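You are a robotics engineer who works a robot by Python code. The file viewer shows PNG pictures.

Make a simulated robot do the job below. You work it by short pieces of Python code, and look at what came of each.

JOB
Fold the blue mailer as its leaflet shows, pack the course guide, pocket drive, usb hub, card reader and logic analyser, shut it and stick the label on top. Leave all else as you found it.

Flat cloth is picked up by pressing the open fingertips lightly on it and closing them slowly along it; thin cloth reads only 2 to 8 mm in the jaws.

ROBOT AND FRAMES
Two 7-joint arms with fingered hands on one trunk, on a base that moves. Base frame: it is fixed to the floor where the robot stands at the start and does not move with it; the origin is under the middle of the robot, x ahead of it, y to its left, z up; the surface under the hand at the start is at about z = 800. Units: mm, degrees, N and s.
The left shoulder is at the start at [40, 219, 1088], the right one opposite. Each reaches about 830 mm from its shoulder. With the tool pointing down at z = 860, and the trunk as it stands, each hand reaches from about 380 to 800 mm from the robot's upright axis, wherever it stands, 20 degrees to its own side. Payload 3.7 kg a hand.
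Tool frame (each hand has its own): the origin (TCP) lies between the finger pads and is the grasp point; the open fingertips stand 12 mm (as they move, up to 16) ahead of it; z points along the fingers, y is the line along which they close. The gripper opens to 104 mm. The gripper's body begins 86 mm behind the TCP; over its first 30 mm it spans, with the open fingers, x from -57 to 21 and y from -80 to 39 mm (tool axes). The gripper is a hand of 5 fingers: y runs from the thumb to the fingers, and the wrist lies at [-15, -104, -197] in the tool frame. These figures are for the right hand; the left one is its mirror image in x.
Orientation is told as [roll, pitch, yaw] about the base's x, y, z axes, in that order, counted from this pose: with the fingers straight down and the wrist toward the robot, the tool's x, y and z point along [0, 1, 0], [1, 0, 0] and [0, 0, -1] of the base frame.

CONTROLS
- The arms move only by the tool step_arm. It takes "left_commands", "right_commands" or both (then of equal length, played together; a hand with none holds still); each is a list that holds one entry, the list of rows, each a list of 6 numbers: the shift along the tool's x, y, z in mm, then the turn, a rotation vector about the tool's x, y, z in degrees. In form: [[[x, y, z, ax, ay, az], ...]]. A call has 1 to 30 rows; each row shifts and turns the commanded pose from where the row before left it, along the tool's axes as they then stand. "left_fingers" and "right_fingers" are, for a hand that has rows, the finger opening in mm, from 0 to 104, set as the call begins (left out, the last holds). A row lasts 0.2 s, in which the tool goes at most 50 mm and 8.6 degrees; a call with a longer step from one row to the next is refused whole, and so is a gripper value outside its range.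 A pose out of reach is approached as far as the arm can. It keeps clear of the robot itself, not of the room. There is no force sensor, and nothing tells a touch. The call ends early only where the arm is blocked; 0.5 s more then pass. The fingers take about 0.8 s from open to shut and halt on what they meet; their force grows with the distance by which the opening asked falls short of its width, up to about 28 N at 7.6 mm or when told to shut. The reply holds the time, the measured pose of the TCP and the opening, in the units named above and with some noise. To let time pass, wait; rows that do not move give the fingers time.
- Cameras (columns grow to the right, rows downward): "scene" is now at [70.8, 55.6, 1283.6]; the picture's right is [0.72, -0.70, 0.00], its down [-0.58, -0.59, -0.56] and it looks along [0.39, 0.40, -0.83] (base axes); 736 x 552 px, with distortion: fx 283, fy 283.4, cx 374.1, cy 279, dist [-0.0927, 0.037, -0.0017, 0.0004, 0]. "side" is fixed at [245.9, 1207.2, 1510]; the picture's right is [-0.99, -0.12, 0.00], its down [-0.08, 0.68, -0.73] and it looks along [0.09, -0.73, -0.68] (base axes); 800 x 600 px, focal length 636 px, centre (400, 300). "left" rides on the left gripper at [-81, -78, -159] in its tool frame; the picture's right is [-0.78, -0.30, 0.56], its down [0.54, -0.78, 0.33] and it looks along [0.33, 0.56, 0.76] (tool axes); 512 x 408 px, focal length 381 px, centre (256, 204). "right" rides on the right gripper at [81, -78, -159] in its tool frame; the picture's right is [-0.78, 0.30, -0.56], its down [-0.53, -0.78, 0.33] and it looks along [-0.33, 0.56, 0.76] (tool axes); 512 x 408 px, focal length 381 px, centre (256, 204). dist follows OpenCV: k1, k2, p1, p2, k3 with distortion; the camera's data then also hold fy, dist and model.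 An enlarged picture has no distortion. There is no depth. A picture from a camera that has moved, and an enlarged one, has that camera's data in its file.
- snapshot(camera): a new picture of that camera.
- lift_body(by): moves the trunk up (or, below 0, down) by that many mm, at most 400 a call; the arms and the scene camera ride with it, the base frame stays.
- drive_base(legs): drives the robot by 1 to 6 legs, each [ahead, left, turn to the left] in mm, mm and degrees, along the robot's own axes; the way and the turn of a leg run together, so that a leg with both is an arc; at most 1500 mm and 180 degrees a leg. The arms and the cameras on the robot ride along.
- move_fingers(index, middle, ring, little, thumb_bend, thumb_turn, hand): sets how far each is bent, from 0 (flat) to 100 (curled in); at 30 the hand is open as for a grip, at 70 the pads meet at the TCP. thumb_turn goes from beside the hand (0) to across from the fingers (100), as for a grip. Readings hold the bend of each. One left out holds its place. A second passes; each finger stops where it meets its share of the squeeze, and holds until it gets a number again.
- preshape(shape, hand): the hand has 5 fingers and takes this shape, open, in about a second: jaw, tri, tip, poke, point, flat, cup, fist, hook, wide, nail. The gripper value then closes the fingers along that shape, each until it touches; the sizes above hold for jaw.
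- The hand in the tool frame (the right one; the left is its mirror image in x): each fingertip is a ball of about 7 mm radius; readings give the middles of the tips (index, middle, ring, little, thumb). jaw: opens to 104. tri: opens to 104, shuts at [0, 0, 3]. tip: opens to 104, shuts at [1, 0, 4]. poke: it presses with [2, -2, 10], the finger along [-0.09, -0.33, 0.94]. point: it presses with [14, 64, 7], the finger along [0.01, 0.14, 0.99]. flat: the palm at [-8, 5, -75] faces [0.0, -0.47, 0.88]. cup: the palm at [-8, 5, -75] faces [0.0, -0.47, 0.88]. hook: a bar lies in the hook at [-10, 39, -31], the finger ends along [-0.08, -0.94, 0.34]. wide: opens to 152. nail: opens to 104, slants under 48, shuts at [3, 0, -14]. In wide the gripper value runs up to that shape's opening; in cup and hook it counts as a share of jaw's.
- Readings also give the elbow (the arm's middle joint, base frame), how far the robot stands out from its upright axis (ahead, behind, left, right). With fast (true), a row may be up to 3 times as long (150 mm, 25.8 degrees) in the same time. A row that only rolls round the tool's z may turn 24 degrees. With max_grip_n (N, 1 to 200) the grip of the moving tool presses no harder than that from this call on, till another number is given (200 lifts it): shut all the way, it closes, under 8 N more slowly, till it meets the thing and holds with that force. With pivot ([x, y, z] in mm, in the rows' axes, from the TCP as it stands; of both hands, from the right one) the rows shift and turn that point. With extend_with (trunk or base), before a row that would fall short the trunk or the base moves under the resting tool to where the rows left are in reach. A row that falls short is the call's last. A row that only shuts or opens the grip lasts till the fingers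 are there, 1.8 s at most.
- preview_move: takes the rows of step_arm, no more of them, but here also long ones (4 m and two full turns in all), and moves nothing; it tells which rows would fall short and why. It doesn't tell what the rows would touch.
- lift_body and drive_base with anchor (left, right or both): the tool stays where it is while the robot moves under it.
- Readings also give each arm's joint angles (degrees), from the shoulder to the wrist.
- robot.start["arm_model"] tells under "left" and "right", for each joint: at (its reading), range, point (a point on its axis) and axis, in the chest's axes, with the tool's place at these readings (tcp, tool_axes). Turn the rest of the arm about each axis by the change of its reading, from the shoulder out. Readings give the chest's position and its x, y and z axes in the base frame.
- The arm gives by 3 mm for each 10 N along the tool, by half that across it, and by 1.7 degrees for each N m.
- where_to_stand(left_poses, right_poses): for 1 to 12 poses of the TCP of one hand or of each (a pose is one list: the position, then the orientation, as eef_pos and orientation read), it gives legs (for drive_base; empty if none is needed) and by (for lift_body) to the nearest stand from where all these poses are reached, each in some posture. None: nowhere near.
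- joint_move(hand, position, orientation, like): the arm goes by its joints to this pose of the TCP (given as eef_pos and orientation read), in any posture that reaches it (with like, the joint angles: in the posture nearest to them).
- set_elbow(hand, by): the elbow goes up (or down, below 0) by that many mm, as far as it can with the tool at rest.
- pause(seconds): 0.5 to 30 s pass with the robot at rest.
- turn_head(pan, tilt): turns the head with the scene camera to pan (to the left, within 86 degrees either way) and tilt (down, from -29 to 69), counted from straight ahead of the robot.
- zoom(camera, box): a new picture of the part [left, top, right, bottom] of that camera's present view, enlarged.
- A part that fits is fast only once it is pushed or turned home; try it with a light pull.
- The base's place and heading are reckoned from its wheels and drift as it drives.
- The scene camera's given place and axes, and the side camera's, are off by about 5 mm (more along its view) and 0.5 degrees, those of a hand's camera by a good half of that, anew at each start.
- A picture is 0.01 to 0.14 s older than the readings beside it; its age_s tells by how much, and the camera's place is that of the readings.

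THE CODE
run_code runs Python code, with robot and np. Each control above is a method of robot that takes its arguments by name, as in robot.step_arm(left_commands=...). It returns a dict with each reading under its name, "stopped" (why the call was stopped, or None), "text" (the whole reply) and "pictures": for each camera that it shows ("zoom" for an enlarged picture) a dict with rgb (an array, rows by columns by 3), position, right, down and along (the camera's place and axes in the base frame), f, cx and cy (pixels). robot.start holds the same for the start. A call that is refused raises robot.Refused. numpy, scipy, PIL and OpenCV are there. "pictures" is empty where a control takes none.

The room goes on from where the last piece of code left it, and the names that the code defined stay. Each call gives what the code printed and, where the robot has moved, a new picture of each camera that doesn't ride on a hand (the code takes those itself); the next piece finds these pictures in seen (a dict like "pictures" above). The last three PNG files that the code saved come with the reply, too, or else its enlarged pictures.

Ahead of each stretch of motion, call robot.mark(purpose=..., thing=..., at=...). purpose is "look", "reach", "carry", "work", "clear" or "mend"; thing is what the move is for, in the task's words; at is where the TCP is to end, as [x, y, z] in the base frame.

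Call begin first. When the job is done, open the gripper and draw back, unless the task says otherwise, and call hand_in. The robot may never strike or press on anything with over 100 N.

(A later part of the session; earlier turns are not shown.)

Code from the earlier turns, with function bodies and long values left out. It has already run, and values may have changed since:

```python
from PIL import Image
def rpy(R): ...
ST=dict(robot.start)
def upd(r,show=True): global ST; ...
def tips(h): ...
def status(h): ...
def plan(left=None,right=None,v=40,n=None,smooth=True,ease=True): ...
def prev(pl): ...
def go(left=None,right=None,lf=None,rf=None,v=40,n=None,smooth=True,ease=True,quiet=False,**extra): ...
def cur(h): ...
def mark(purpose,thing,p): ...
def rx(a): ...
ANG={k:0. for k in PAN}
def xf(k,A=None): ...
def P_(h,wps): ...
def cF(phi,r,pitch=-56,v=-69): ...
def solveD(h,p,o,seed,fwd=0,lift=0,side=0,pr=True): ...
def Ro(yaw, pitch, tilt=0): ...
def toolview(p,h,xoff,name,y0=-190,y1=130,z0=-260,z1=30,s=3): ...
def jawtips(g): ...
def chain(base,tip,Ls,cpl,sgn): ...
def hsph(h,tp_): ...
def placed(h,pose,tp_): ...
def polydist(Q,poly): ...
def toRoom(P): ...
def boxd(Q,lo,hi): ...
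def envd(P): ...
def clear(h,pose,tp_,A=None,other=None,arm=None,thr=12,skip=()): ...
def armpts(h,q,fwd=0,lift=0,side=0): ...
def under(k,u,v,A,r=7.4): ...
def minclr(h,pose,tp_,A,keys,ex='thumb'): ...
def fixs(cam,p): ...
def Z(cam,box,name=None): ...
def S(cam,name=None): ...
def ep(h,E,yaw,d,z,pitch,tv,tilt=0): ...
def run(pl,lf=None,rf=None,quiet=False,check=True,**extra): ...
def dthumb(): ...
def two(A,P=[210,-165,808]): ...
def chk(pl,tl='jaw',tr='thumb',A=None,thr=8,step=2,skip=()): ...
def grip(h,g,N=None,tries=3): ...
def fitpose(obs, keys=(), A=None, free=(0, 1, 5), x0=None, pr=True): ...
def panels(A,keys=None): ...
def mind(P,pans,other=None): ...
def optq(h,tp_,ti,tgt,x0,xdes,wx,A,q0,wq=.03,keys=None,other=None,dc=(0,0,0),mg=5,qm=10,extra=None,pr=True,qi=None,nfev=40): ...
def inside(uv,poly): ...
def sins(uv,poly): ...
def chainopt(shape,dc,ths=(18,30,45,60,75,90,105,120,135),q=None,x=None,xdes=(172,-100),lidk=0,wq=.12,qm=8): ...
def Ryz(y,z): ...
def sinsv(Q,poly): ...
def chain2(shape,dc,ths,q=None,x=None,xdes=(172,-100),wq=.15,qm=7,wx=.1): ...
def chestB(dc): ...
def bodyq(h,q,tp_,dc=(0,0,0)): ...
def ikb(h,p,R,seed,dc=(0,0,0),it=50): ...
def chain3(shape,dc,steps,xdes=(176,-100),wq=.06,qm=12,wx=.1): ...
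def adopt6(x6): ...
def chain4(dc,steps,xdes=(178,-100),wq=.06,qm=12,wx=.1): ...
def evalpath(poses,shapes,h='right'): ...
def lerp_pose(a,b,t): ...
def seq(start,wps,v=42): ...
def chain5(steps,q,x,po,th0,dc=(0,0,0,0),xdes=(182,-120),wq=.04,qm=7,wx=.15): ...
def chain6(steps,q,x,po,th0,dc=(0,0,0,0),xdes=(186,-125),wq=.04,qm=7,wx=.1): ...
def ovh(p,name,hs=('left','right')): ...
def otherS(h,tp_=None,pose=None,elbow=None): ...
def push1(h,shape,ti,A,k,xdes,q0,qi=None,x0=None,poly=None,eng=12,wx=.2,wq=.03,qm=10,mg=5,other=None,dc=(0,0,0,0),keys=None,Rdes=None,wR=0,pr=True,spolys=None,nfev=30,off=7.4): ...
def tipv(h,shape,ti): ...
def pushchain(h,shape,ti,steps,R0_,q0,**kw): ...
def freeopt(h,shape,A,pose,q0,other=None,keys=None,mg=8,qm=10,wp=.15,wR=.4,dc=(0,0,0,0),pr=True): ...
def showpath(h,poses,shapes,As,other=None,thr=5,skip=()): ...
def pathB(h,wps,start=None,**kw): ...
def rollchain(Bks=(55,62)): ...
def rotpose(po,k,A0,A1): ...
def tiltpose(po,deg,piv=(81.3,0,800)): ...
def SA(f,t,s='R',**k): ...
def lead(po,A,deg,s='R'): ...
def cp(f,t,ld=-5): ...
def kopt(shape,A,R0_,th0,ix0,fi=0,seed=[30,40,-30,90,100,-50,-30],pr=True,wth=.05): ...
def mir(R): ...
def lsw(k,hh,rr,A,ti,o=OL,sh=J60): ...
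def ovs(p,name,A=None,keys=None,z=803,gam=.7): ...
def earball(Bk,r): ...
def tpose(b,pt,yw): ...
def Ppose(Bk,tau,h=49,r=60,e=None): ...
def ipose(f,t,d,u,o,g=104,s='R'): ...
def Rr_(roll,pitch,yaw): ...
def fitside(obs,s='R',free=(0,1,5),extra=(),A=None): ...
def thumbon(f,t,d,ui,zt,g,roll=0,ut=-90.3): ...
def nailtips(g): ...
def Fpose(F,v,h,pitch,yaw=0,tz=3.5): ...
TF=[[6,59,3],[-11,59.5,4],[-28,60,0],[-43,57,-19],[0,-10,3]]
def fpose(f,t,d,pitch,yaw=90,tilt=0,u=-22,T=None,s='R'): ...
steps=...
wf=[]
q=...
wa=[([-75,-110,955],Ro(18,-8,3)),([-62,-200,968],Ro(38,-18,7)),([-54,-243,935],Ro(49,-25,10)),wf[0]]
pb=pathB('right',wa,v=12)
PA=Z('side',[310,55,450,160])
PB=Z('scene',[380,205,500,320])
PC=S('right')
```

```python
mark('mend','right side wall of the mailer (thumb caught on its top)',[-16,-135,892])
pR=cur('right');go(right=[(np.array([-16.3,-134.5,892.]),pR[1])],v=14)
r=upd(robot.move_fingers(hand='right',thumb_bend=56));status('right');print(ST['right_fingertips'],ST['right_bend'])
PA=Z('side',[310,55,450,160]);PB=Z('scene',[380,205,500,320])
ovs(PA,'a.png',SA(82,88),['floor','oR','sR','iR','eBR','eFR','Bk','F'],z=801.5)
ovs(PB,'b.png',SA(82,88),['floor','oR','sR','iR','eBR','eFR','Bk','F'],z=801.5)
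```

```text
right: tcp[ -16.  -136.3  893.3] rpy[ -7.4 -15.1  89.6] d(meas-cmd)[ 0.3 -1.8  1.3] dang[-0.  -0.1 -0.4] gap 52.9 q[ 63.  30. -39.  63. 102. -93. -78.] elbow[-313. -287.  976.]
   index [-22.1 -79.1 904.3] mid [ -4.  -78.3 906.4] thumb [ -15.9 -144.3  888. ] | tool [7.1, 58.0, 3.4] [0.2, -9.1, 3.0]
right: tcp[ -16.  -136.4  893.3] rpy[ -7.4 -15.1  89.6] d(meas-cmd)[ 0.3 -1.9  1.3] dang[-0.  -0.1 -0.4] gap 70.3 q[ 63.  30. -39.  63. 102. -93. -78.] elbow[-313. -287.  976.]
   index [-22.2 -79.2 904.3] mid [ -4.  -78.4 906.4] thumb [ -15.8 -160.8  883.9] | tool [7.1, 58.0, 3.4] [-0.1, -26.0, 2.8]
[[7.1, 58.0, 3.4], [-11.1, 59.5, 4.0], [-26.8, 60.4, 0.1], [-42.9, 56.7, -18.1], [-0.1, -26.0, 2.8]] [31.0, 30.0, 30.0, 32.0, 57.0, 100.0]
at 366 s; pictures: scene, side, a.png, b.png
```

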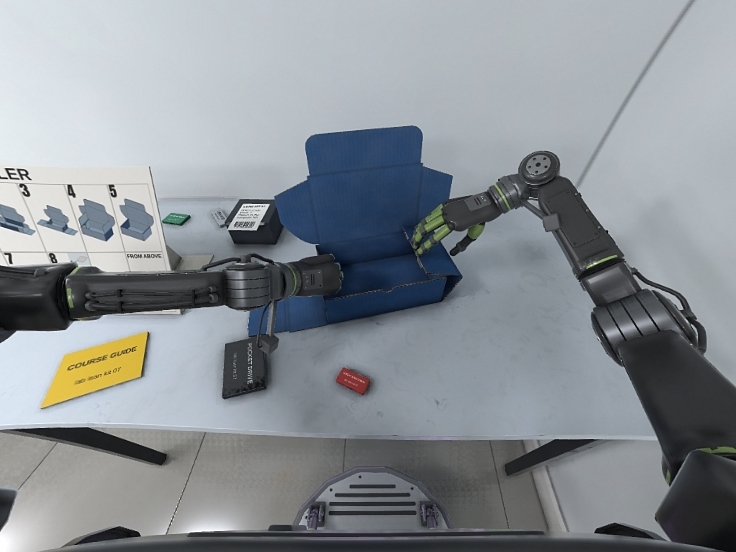

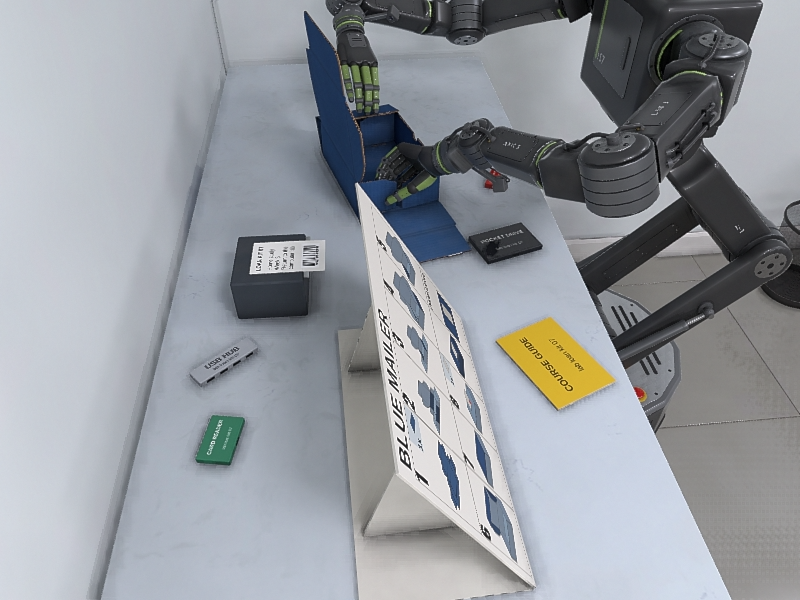

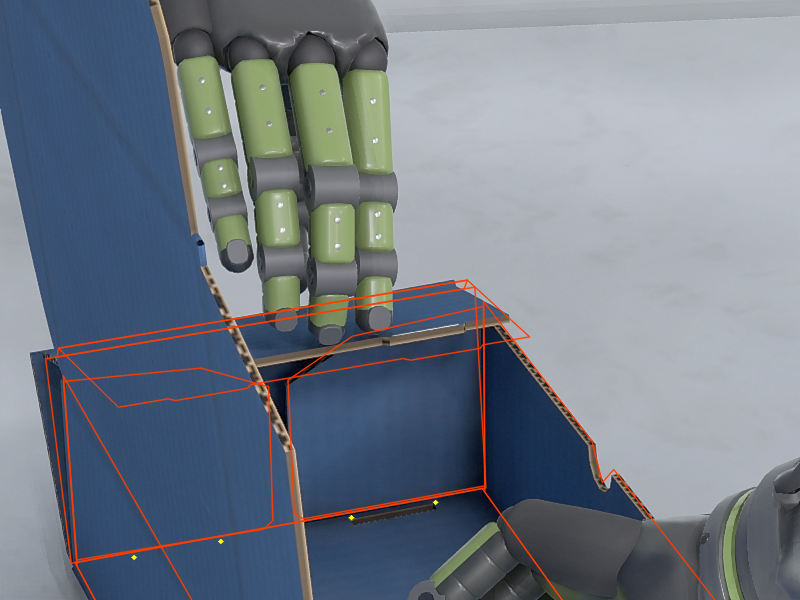

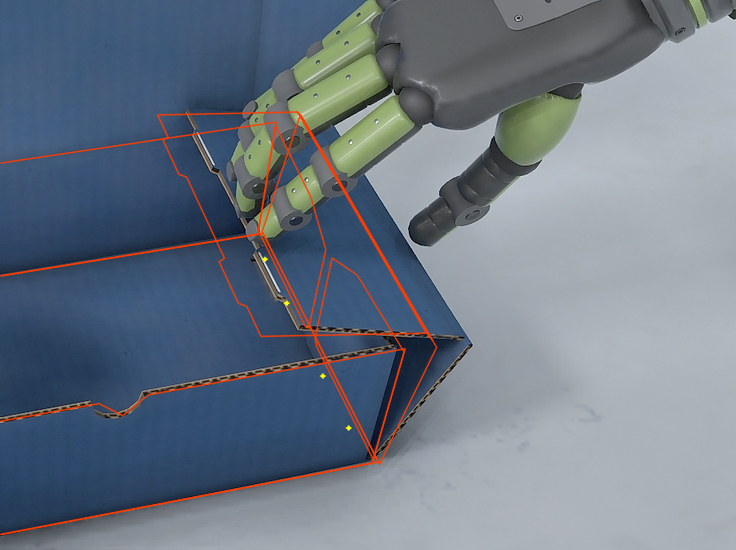

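```python
TF=[[7,58,3.4],[-11,59.5,4],[-27,60.4,0],[-43,57,-18],[0,-26,2.8]]
pR=cur('right');b=pR[0]+pR[1]@tipv('right',TF,0)
R=Ro(90,-27,7);w=(b+[0,-3,-1]-R@tipv('right',TF,0),R);print(w[0],w[0]+R@tipv('right',TF,4),clear('right',w,TF,SA(72,93),thr=6))
go(right=[w],v=16)
r=upd(robot.move_fingers(hand='right',thumb_bend=70));status('right');print(ST['right_fingertips'],ST['right_bend'])
PA=Z('side',[310,55,450,160]);PB=Z('scene',[380,205,500,320])
ovs(PA,'a.png',SA(85,80),['floor','oR','sR','iR','eBR','eFR','Bk','F'],z=801.5)
ovs(PB,'b.png',SA(85,80),['floor','oR','sR','iR','eBR','eFR','Bk','F'],z=801.5)
```

```text
[ -12.9 -133.6  879.8] [ -11.2 -155.5  865.6] {'iR:indextip': -6, 'iR:middletip': -4, 'oR:thumbtip': -1, 'iR:index': 1, 'iR:ringtip': 2, 'iR:middle': 3, 'oR:thumb': 4, 'sR:thumbtip': 4, 'sR:thumb': 6}
right: tcp[ -14.6 -137.9  881.4] rpy[ -8.2 -27.   93.5] d(meas-cmd)[-1.6 -4.3  1.6] dang[ 0.2 -0.3 -0.3] gap 68.5 q[ 62.  26. -34.  50. 108. -97. -89.] elbow[-302. -272.  969.]
   index [-22.5 -83.7 904.9] mid [ -6.5 -83.4 906.8] thumb [ -11.9 -157.7  867.9] | tool [5.2, 59.3, 3.1] [-1.0, -23.9, 3.2]
right: tcp[ -14.4 -137.9  880.9] rpy[ -8.2 -26.8  93.4] d(meas-cmd)[-1.5 -4.3  1.1] dang[ 0.  -0.3 -0.4] gap 53.8 q[ 62.  26. -35.  50. 108. -97. -89.] elbow[-302. -272.  969.]
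   index [-21.8 -85.6 902.3] mid [ -6.3 -83.5 905.6] thumb [ -12.  -147.1  871.4] | tool [4.9, 56.6, 4.0] [-1.3, -12.6, 4.5]
[[4.9, 56.6, 4.0], [-10.9, 59.2, 3.8], [-26.8, 60.4, 0.1], [-42.9, 56.7, -18.1], [-1.3, -12.6, 4.5]] [32.0, 30.0, 30.0, 32.0, 74.0, 100.0]
at 369 s; pictures: scene, side, a.png, b.png
```

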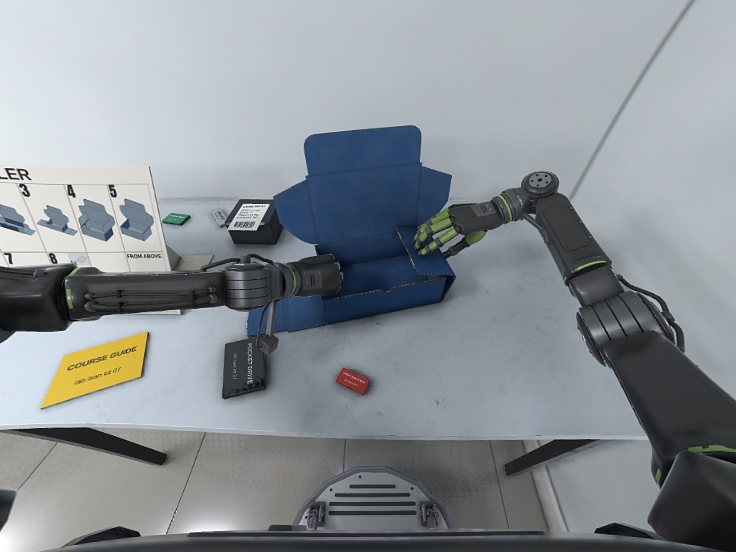

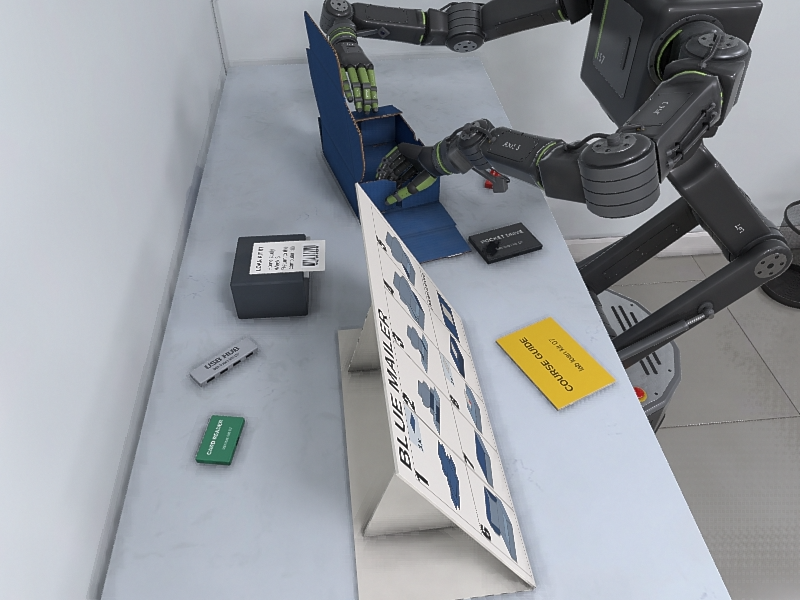

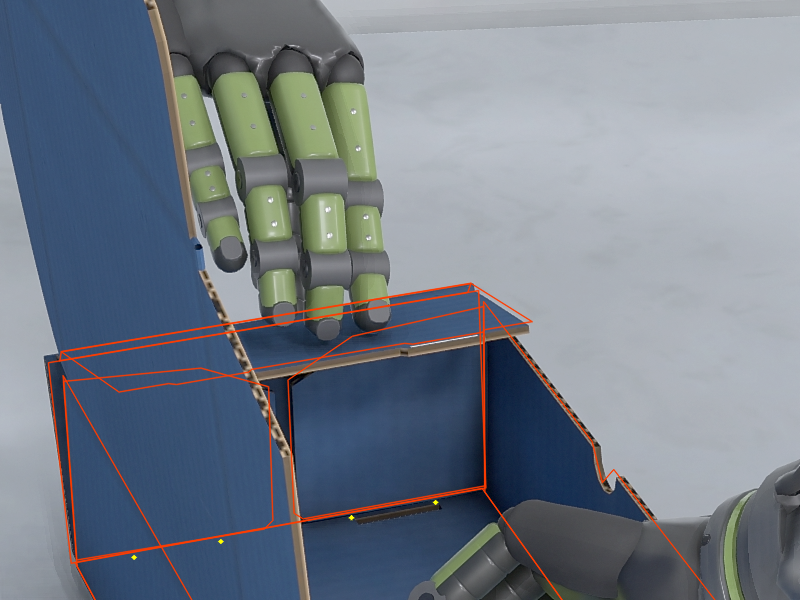

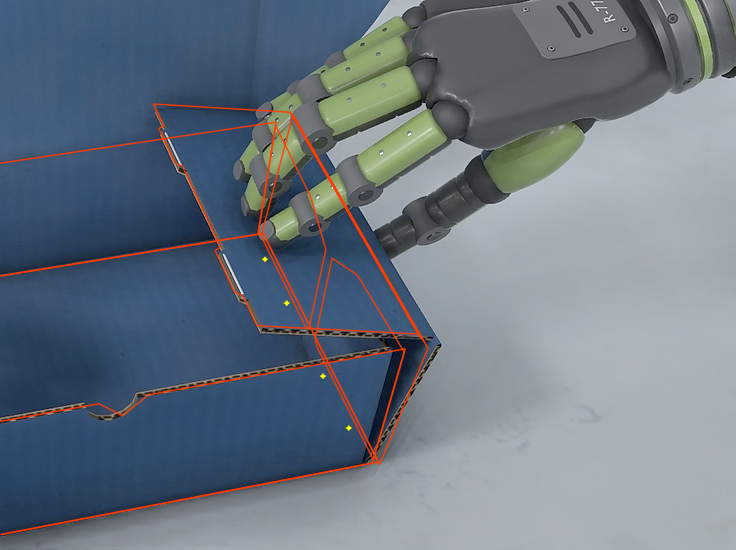

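```python
obs=[(PB,(439,344),'oR',(-82.8,-205,801.5)),(PB,(262,330),'iR',(-75.7,-287.3,801.5)),(PB,(156,106),'iR',(75.7,-287.3,801.5)),(PB,(374,463),'oR',(-82.8,-126.5,801.5)),
(PA,(527,328),'iR',(-75.7,-287.3,801.5)),(PA,(45,358),'oR',(82.8,-205,801.5)),(PA,(358,521),'floor',(-26,-120)),(PA,(439,507),'floor',(-60,-120)),(PB,(103,416),'F',(-149.5,0,801.5))]
x6,A_=fitside(obs,A=SA(80,86));adopt6(x6);ANG.update({k:A_[k] for k in('oR','sR','iR')})
t=tips('right');R_,t_=xf('iR');print('index in panel',(t[0]-t_)@R_,(t[1]-t_)@R_);R_,t_=xf('oR');print('thumb in oR',(t[4]-t_)@R_)
TF=[[6,58,3.5],[-11,59.3,4],[-27,60.4,0],[-43,57,-18],[-.5,-11,4]]
ws=[]
for zf,pt,vt in [(897,-26,-139),(882,-21,-135.5),(862,-12,-135),(846,-2,-135)]:
    R=Ro(90,pt,6);tf=R@tipv('right',TF,0);tt=R@tipv('right',TF,4);p=np.array([-22-tf[0],vt-tt[1],zf-tf[2]]);ws.append((p,R));print(p,'ix',p+tf,'th',p+tt)
status('right')
```

```text
pose [ 0.6  4.7  0.   0.   0.  -0.1] phi 78.7 psi 88.5 {} res [-1.9  1.7  0.3 -0.2  1.6  1.2 -2.3  1.1  0.  -0.2 -0.2  1.  -1.6  0.9 -0.3  0.4  3.2  0.1]
FR {'C': array([424.5,  99.9,   0. ]), 'Y': np.float64(26.954925048377053)}
index in panel [ -22.2 -262.5  794.3] [  -6.7 -265.3  791.5]
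thumb in oR [ -12.3 -200.   790.5]
[ -13.7 -130.9  875.5] ix [-22.  -77.2 897. ] th [ -12.3 -139.   867.2]
[ -14.2 -126.7  865.2] ix [-22.  -71.3 882. ] th [ -12.9 -135.5  857.6]
[ -15.1 -125.1  854. ] ix [-22.  -67.6 862. ] th [ -14.  -135.   847.9]
[ -16.2 -124.1  848.1] ix [-22.  -66.1 846. ] th [ -15.2 -135.   843.8]
right: tcp[ -14.8 -142.5  880.9] rpy[ -8.2 -26.8  93.4] d(meas-cmd)[-1.5 -4.3  1.1] dang[ 0.  -0.3 -0.4] gap 53.8 q[ 62.  26. -35.  50. 108. -97. -89.] elbow[-302. -277.  969.]
   index [-22.2 -90.3 902.3] mid [ -6.7 -88.1 905.6] thumb [ -12.3 -151.7  871.4] | tool [4.9, 56.6, 4.0] [-1.3, -12.6, 4.5]
at 369 s; pictures: none, as the robot has not moved
```

```python
mark('work','right inner wall of the mailer (roll it down over the ears)',ws[-1][0])
go(right=ws,v=14);print(ST['right_fingertips'],ST['right_bend']);status('left')
ANG.update(SA(90,132))
PA=Z('side',[310,55,450,160]);PB=Z('scene',[380,205,500,320])
ovs(PA,'a.png',ANG,['floor','oR','sR','iR','Bk','F'],z=801.5)
ovs(PB,'b.png',ANG,['floor','oR','sR','iR','Bk','F'],z=801.5)
PC=S('right');ovs(PC,'c.png',ANG,['floor','oR','sR','iR','Bk','F'],z=801.5)
```

```text
right: tcp[ -16.  -124.8  850.4] rpy[-6.2 -2.5 90. ] d(meas-cmd)[ 0.2 -0.6  2.3] dang[ 0.5 -0.2 -0.2] gap 57.1 q[ 64.  28. -47.  67.  93. -90. -75.] elbow[-306. -282.  973.]
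   index [-22.3 -63.8 850.2] mid [ -5.3 -64.7 848.8] thumb [ -12.9 -135.2  847.2] | tool [6.6, 60.9, 2.2] [-2.7, -10.6, 3.1]
[[6.6, 60.9, 2.2], [-10.2, 59.9, 5.3], [-26.8, 60.4, 0.1], [-42.9, 56.7, -18.1], [-2.7, -10.6, 3.1]] [29.0, 29.0, 30.0, 32.0, 69.0, 100.0]
left: tcp[ 17.5 117.9 829.1] rpy[ 48.3   2.9 -96.7] d(meas-cmd)[-1.7  1.2  5.1] dang[-0.3  0.1 -0.4] gap 0.0 q[  85.   48. -107.  116.   25.  -34.    3.] elbow[-164.  504. 1066.]
   index [ 15.4 111.8 823.5] mid [ 26.1 112.  834.4] thumb [ 19.2 123.8 827.3] | tool [-4.9, 6.6, 2.5] [-0.9, -5.9, 2.1]
at 372 s; pictures: scene, side, a.png, b.png, c.png
```

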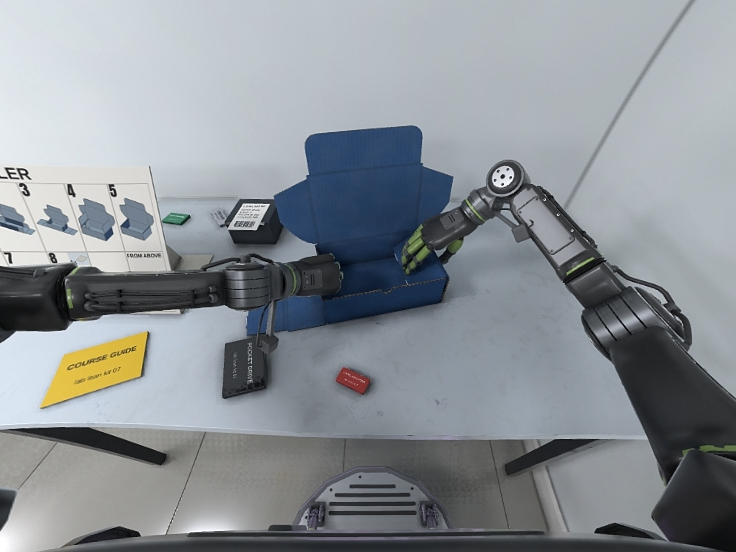

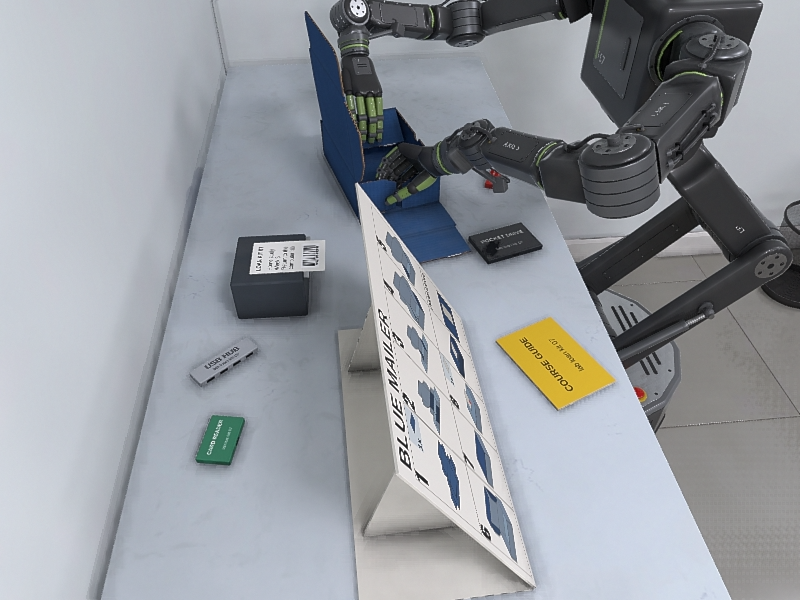

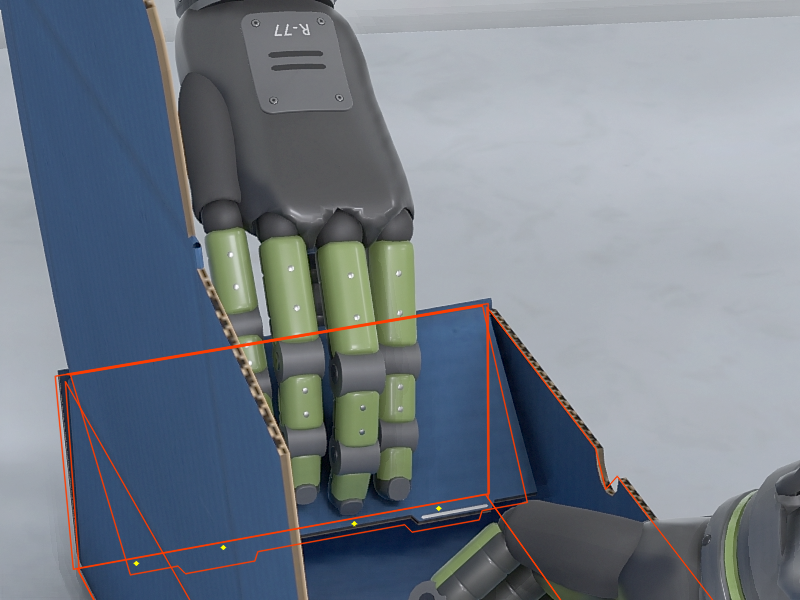

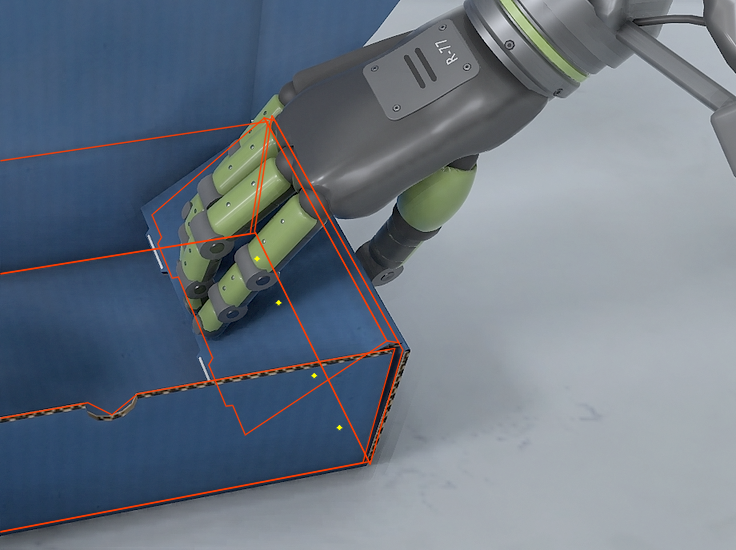

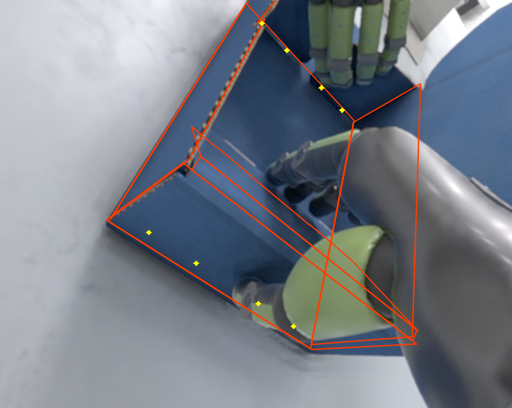

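```python
r=upd(robot.move_fingers(hand='right',index=72,middle=72,ring=72,little=72));print(r['text'][:400]);status('right');print(ST['right_fingertips'],ST['right_bend'])
ANG.update(SA(90,180))
PA=Z('side',[320,90,430,175]);PB=Z('scene',[380,225,480,320])
ovs(PA,'a.png',ANG,['floor','iR'],z=800)
ovs(PB,'b.png',ANG,['floor','iR'],z=800)
print([k for k in r if k not in ('pictures',)])
```

```text
time_s: 373.3
left_eef_pos: [386.6, 212.9, 829.1]
left_orientation: [48.3, 2.9, -69.7]
left_finger_gap: 0.0
left_shape: jaw
left_bend: [70.0, 71.0, 71.0, 72.0, 72.0, 100.0]
left_fingertips: [[-4.9, 6.6, 2.5], [10.3, 4.6, 3.2], [28.1, 2.9, 0.4], [41.6, 3.5, -13.0], [-0.9, -5.9, 2.1]]
left_joint angles: [85.3, 48.1, -107.0, 115.7, 24.7, -33.5, 3.3]
left_elbow: [50.2, 475.1, 1066.2]
right_eef_pos: [4
right: tcp[ -16.2 -124.8  850. ] rpy[-6.2 -2.2 90.3] d(meas-cmd)[ 0.  -0.6  1.9] dang[ 0.2 -0.2  0.1] gap 22.0 q[ 64.  28. -47.  67.  93. -90. -75.] elbow[-306. -282.  973.]
   index [-26.2 -97.5 842.8] mid [ -4.9 -78.7 848.3] thumb [ -15.  -132.3  845. ] | tool [10.7, 27.0, 7.1] [-0.6, -7.7, 4.8]
[[10.7, 27.0, 7.1], [-11.1, 45.9, 4.7], [-32.7, 21.5, 0.8], [-47.4, 19.9, -8.6], [-0.6, -7.7, 4.8]] [51.0, 40.0, 58.0, 59.0, 76.0, 100.0]
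['stopped', 'text', 'time_s', 'left_eef_pos', 'left_orientation', 'left_finger_gap', 'left_shape', 'left_bend', 'left_fingertips', 'left_joint angles', 'left_elbow', 'right_eef_pos', 'right_orientation', 'right_finger_gap', 'right_shape', 'right_bend', 'right_fingertips', 'right_joint angles', 'right_elbow', 'trunk travel left (down, up)', 'robot x, y, heading', 'stands out', 'chest position', 'chest axes', 'head pan, tilt']
at 373 s; pictures: scene, side, a.png, b.png
```

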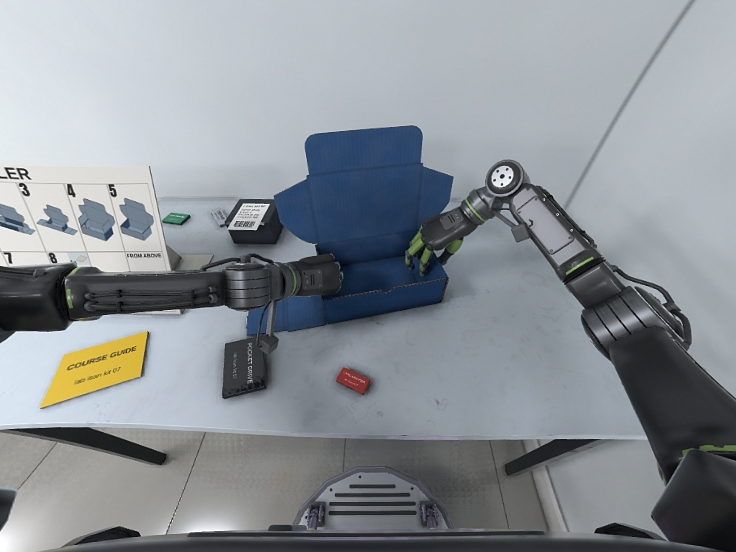

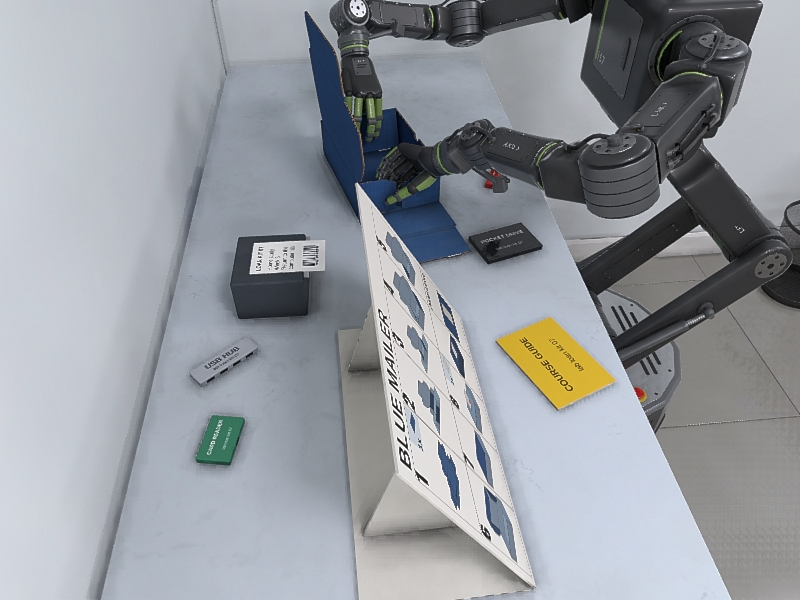

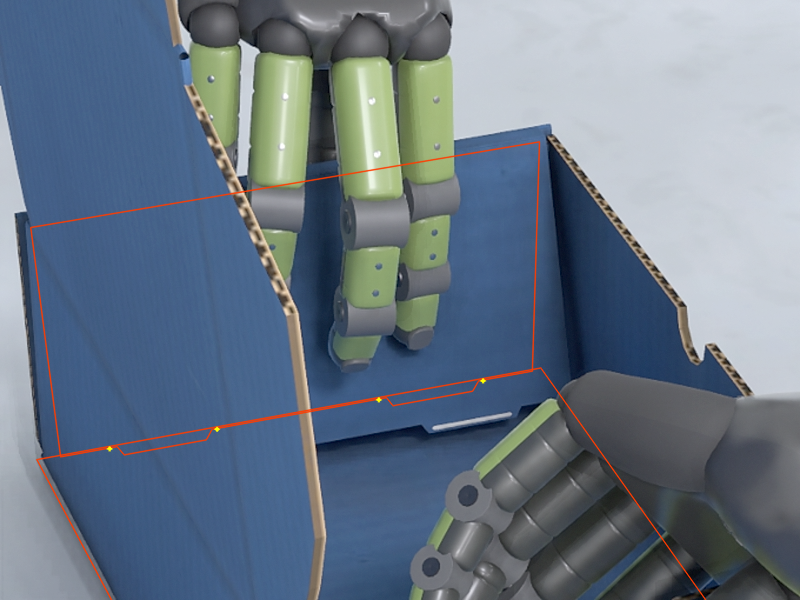

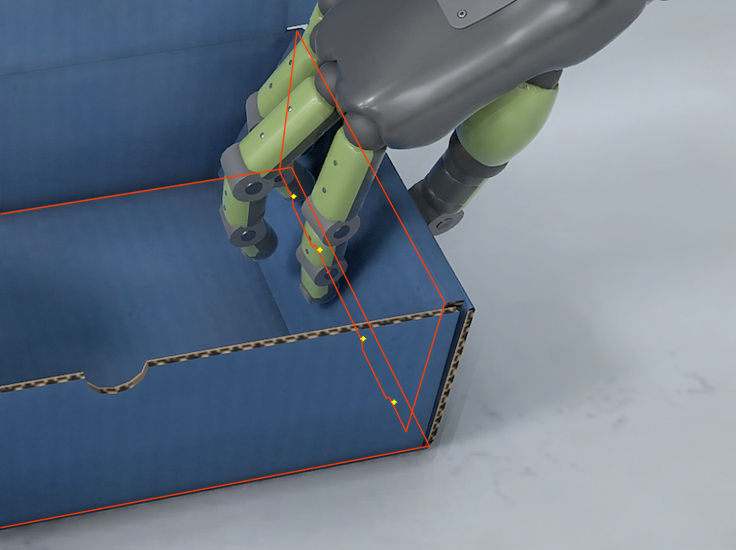

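```python
r=upd(robot.move_fingers(hand='right',index=76,middle=76,ring=76,little=76));status('right');print(ST['right_fingertips'],ST['right_bend'],[k for k in r if 'click' in str(r[k])[:3000]])
PA=Z('side',[320,90,430,175]);PB=Z('scene',[380,225,480,320])
ovs(PA,'a.png',ANG,['floor','iR'],z=800)
ovs(PB,'b.png',ANG,['floor','iR'],z=800)
```

```text
right: tcp[ -15.4 -121.6  849.9] rpy[-6.  -2.  90.9] d(meas-cmd)[0.7 2.6 1.8] dang[0.  0.  0.7] gap 15.3 q[ 64.  28. -47.  67.  93. -90. -75.] elbow[-303. -279.  978.]
   index [ -21.6 -104.8  844. ] mid [  -3.6 -107.5  851.9] thumb [ -14.6 -134.6  844.1] | tool [6.5, 16.6, 5.8] [-0.1, -13.2, 5.4]
[[6.5, 16.6, 5.8], [-12.2, 13.9, -0.2], [-29.1, 13.2, -1.5], [-43.1, 8.6, -11.1], [-0.1, -13.2, 5.4]] [61.0, 68.0, 66.0, 70.0, 70.0, 100.0] []
at 375 s; pictures: scene, side, a.png, b.png
```

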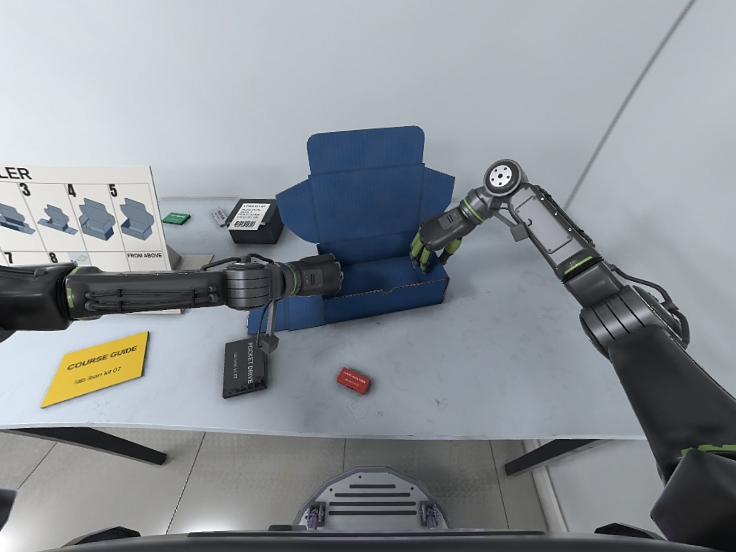

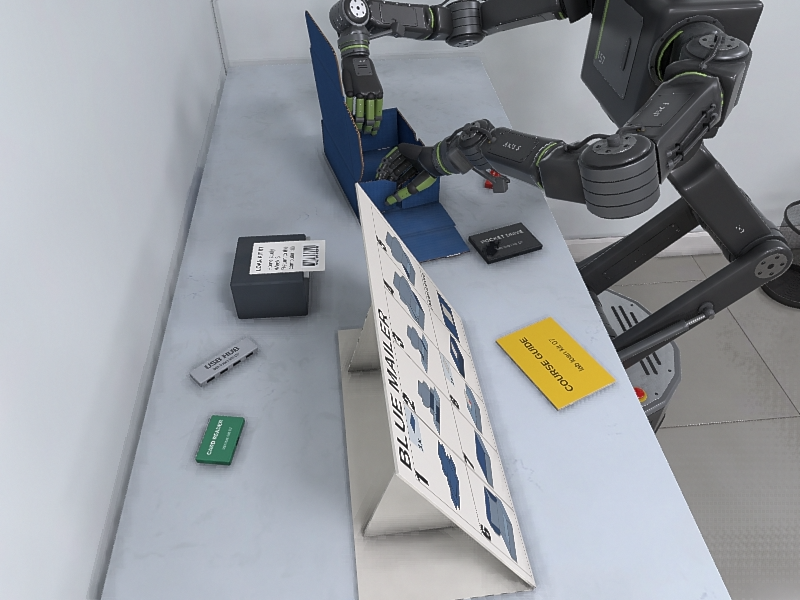

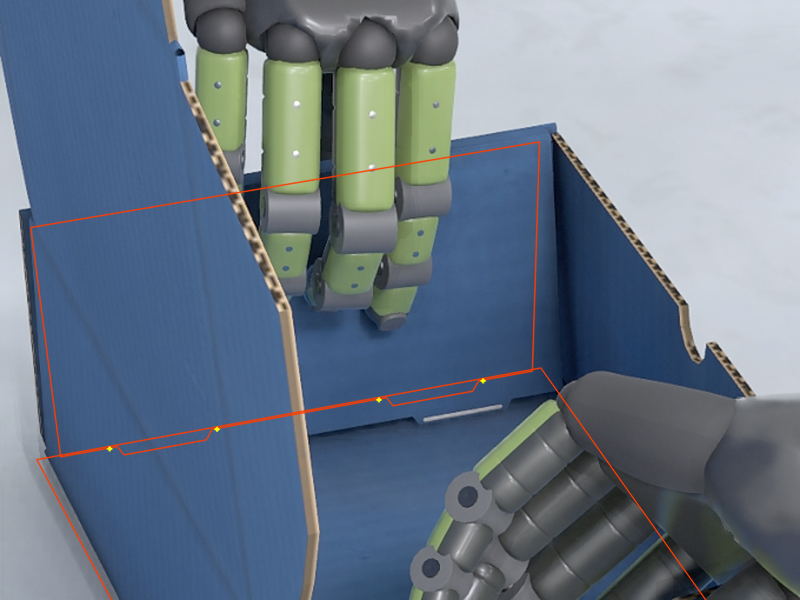

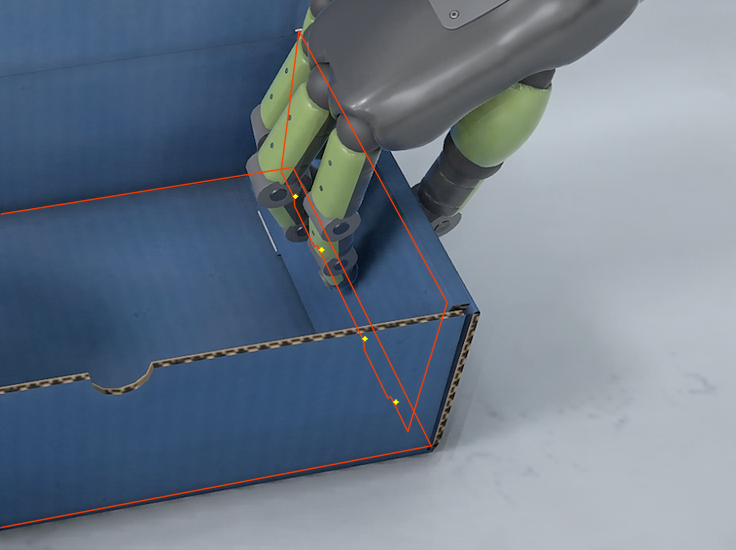

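```python
pR=cur('right');c=np.array([-14.6,-128,844.]);T=rx(9)
print(rpy(T@pR[1]))
w=(T@(pR[0]-c)+c+[0,1,0],T@pR[1])
r=go(right=[w],v=12);print(ST['right_fingertips'],ST['right_bend'],[k for k in r if 'click' in str(r[k])[:3000]])
PA=Z('side',[320,90,430,175]);PB=Z('scene',[380,225,480,320])
ovs(PA,'a.png',ANG,['floor','iR'],z=800)
ovs(PB,'b.png',ANG,['floor','iR'],z=800)
```

```text
[ -6.  -11.   90.2]
right: tcp[ -15.9 -121.9  850.1] rpy[ -5.9 -10.8  90.7] d(meas-cmd)[0.3 2.  1.5] dang[-0.2  0.1  0.6] gap 14.1 q[ 62.  28. -43.  63.  99. -90. -79.] elbow[-305. -283.  966.]
   index [ -22.  -108.9  848.4] mid [  -5.3 -111.4  853.8] thumb [ -15.3 -136.7  841.7] | tool [6.3, 12.5, 3.5] [0.1, -16.2, 5.5]
[[6.3, 12.5, 3.5], [-10.9, 10.8, -0.6], [-27.0, 11.3, -0.7], [-41.8, 9.3, -10.8], [0.1, -16.2, 5.5]] [65.0, 70.0, 68.0, 69.0, 70.0, 100.0] []
at 376 s; pictures: scene, side, a.png, b.png
```

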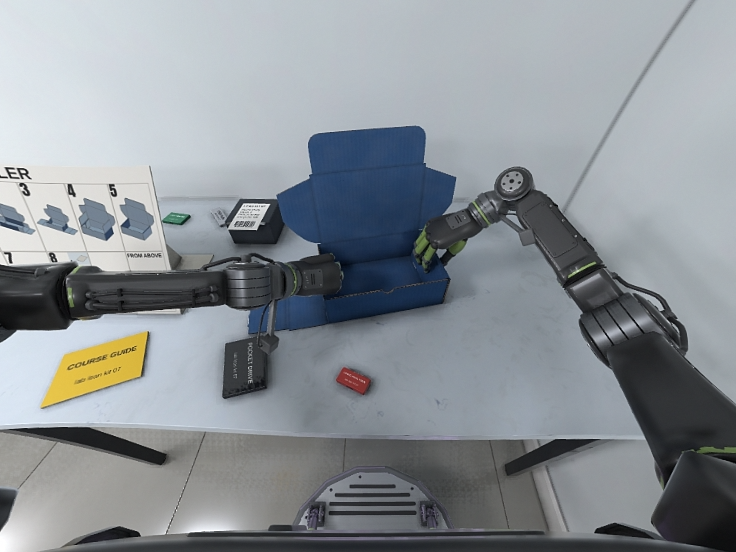

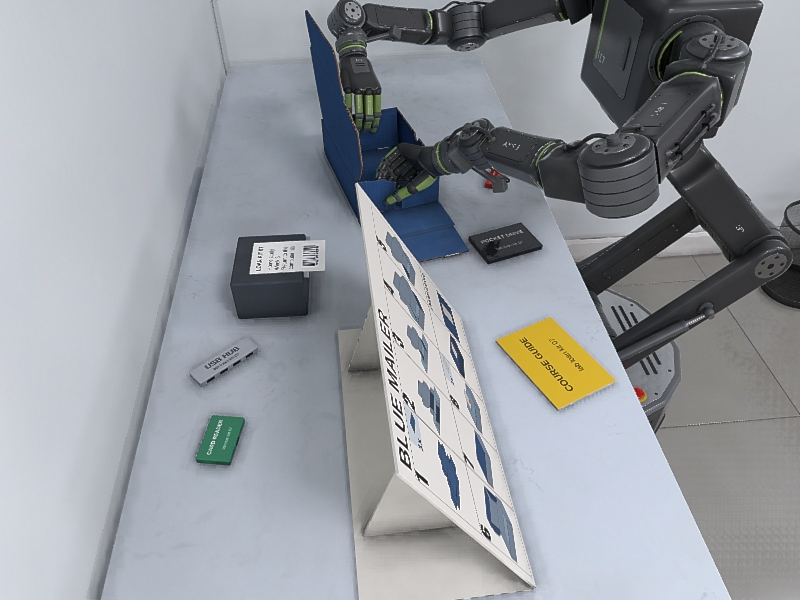

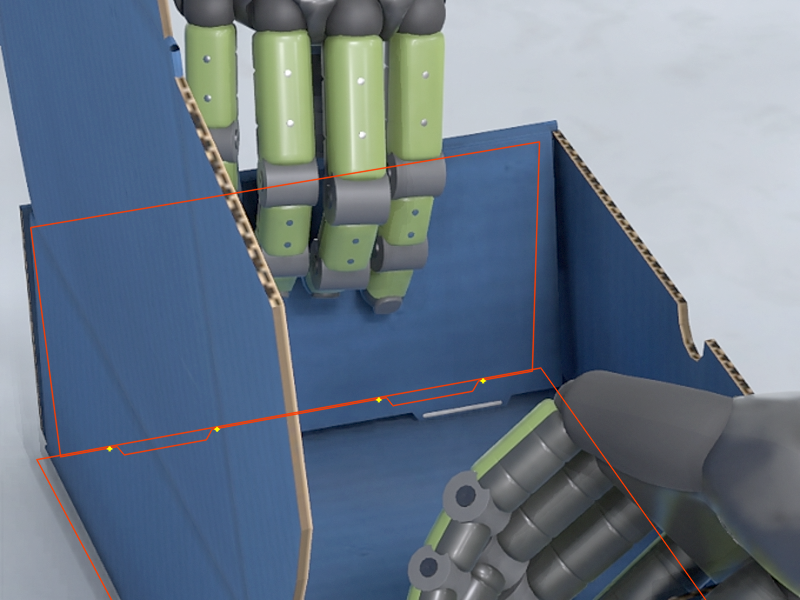

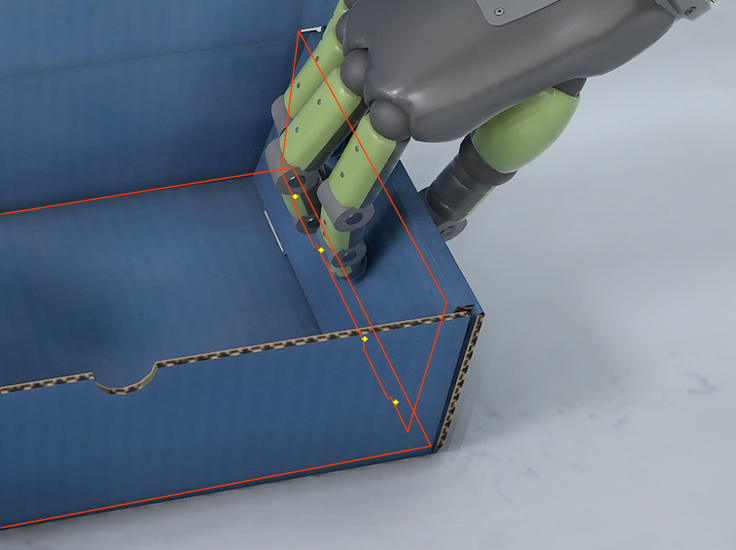

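```python
PA=Z('side',[372,130,408,157]);Image.fromarray((255*(np.asarray(PA['rgb'])/255.)**.6).astype(np.uint8)).save('a.png')
PB=Z('scene',[428,268,460,310]);Image.fromarray((255*(np.asarray(PB['rgb'])/255.)**.6).astype(np.uint8)).save('b.png')
PC=S('right');ovs(PC,'c.png',ANG,['floor'],z=801.5)
```

```text
at 376 s; pictures: a.png, b.png, c.png
```

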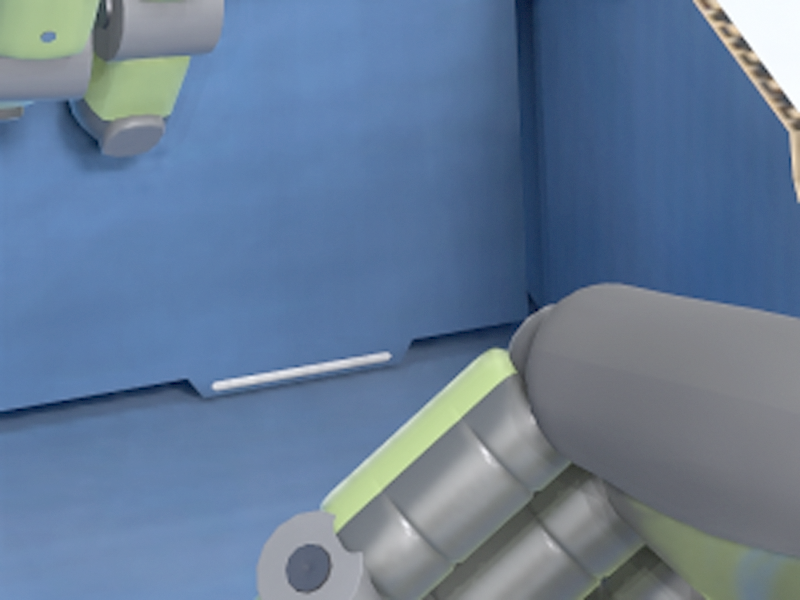

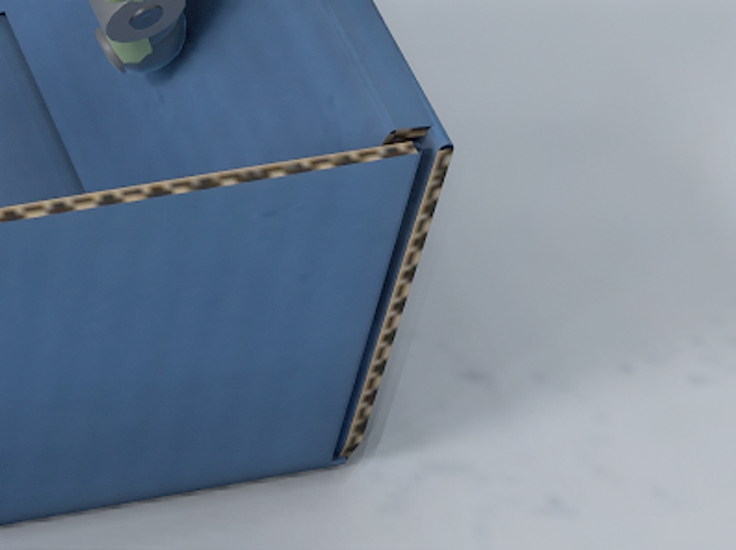

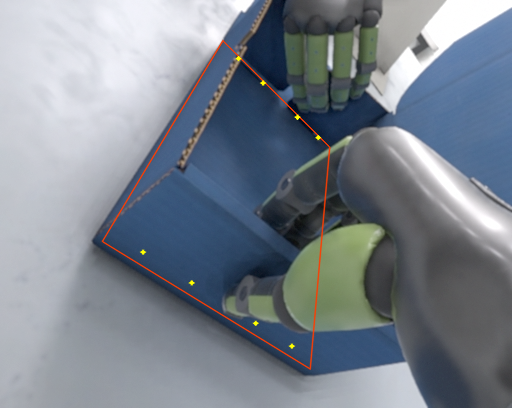

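```python
print(ST['right_shape'])
r=upd(robot.move_fingers(hand='right',index=54,middle=54,ring=54,little=56,thumb_bend=64));status('right')
w=(np.array([-13,-123.5,824.]),Ro(90,-5,3))
print(clear('right',w,jawtips(28),SA(90,164),thr=5))
go(right=[w],v=12)
r=upd(robot.move_fingers(hand='right',index=80,middle=80,ring=80,little=80,thumb_bend=80));status('right');print(ST['right_fingertips'],ST['right_bend'],[k for k in r if 'click' in str(r[k])[:3000]])
PA=Z('side',[320,90,430,175]);PB=Z('scene',[380,225,480,320])
ovs(PA,'a.png',ANG,['floor','iR'],z=800)
ovs(PB,'b.png',ANG,['floor','iR'],z=800)
```

```text
fingers
right: tcp[ -17.2 -125.7  848.7] rpy[ -5.9 -11.4  89.7] d(meas-cmd)[-1.  -1.9  0.1] dang[ 0.4  0.1 -0.4] gap 40.0 q[ 61.  28. -43.  63.  99. -90. -79.] elbow[-311. -282.  962.]
   index [-25.2 -93.9 848.7] mid [ -6.4 -95.2 858. ] thumb [ -15.9 -147.9  837.9] | tool [8.7, 31.1, 5.4] [-0.8, -23.9, 6.3]
{'iR:middletip': -7, 'iR:indextip': -7, 'iR:ringtip': -5, 'iR:littletip': -4, 'iR:index': -2, 'iR:middle': -1, 'iR:little': 1, 'iR:ring': 1}
right: tcp[ -13.4 -125.3  823.9] rpy[-3.1 -5.5 89.9] d(meas-cmd)[-0.4 -1.8 -0.1] dang[ 0.5 -0.1 -0.3] gap 36.1 q[ 62.  26. -46.  60.  94. -90. -78.] elbow[-303. -273.  966.]
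   index [-21.5 -97.9 821.1] mid [ -2.1 -94.6 829.5] thumb [ -12.3 -148.5  815.4] | tool [8.4, 27.0, 5.0] [-0.8, -23.9, 6.3]
right: tcp[ -15.2 -126.1  823.2] rpy[-3.  -4.7 90.9] d(meas-cmd)[-2.2 -2.6 -0.8] dang[-0.3  0.   0.7] gap 6.8 q[ 63.  25. -47.  60.  94. -91. -79.] elbow[-301. -270.  967.]
   index [ -20.7 -110.2  819.6] mid [  -5.  -114.3  830.4] thumb [ -17.2 -131.5  819.3] | tool [5.5, 15.6, 4.6] [2.3, -5.7, 3.3]
[[5.5, 15.6, 4.6], [-10.7, 12.2, -5.7], [-28.4, 10.5, -4.3], [-43.4, 10.3, -11.5], [2.3, -5.7, 3.3]] [63.0, 71.0, 70.0, 69.0, 72.0, 100.0] []
at 380 s; pictures: scene, side, a.png, b.png
```

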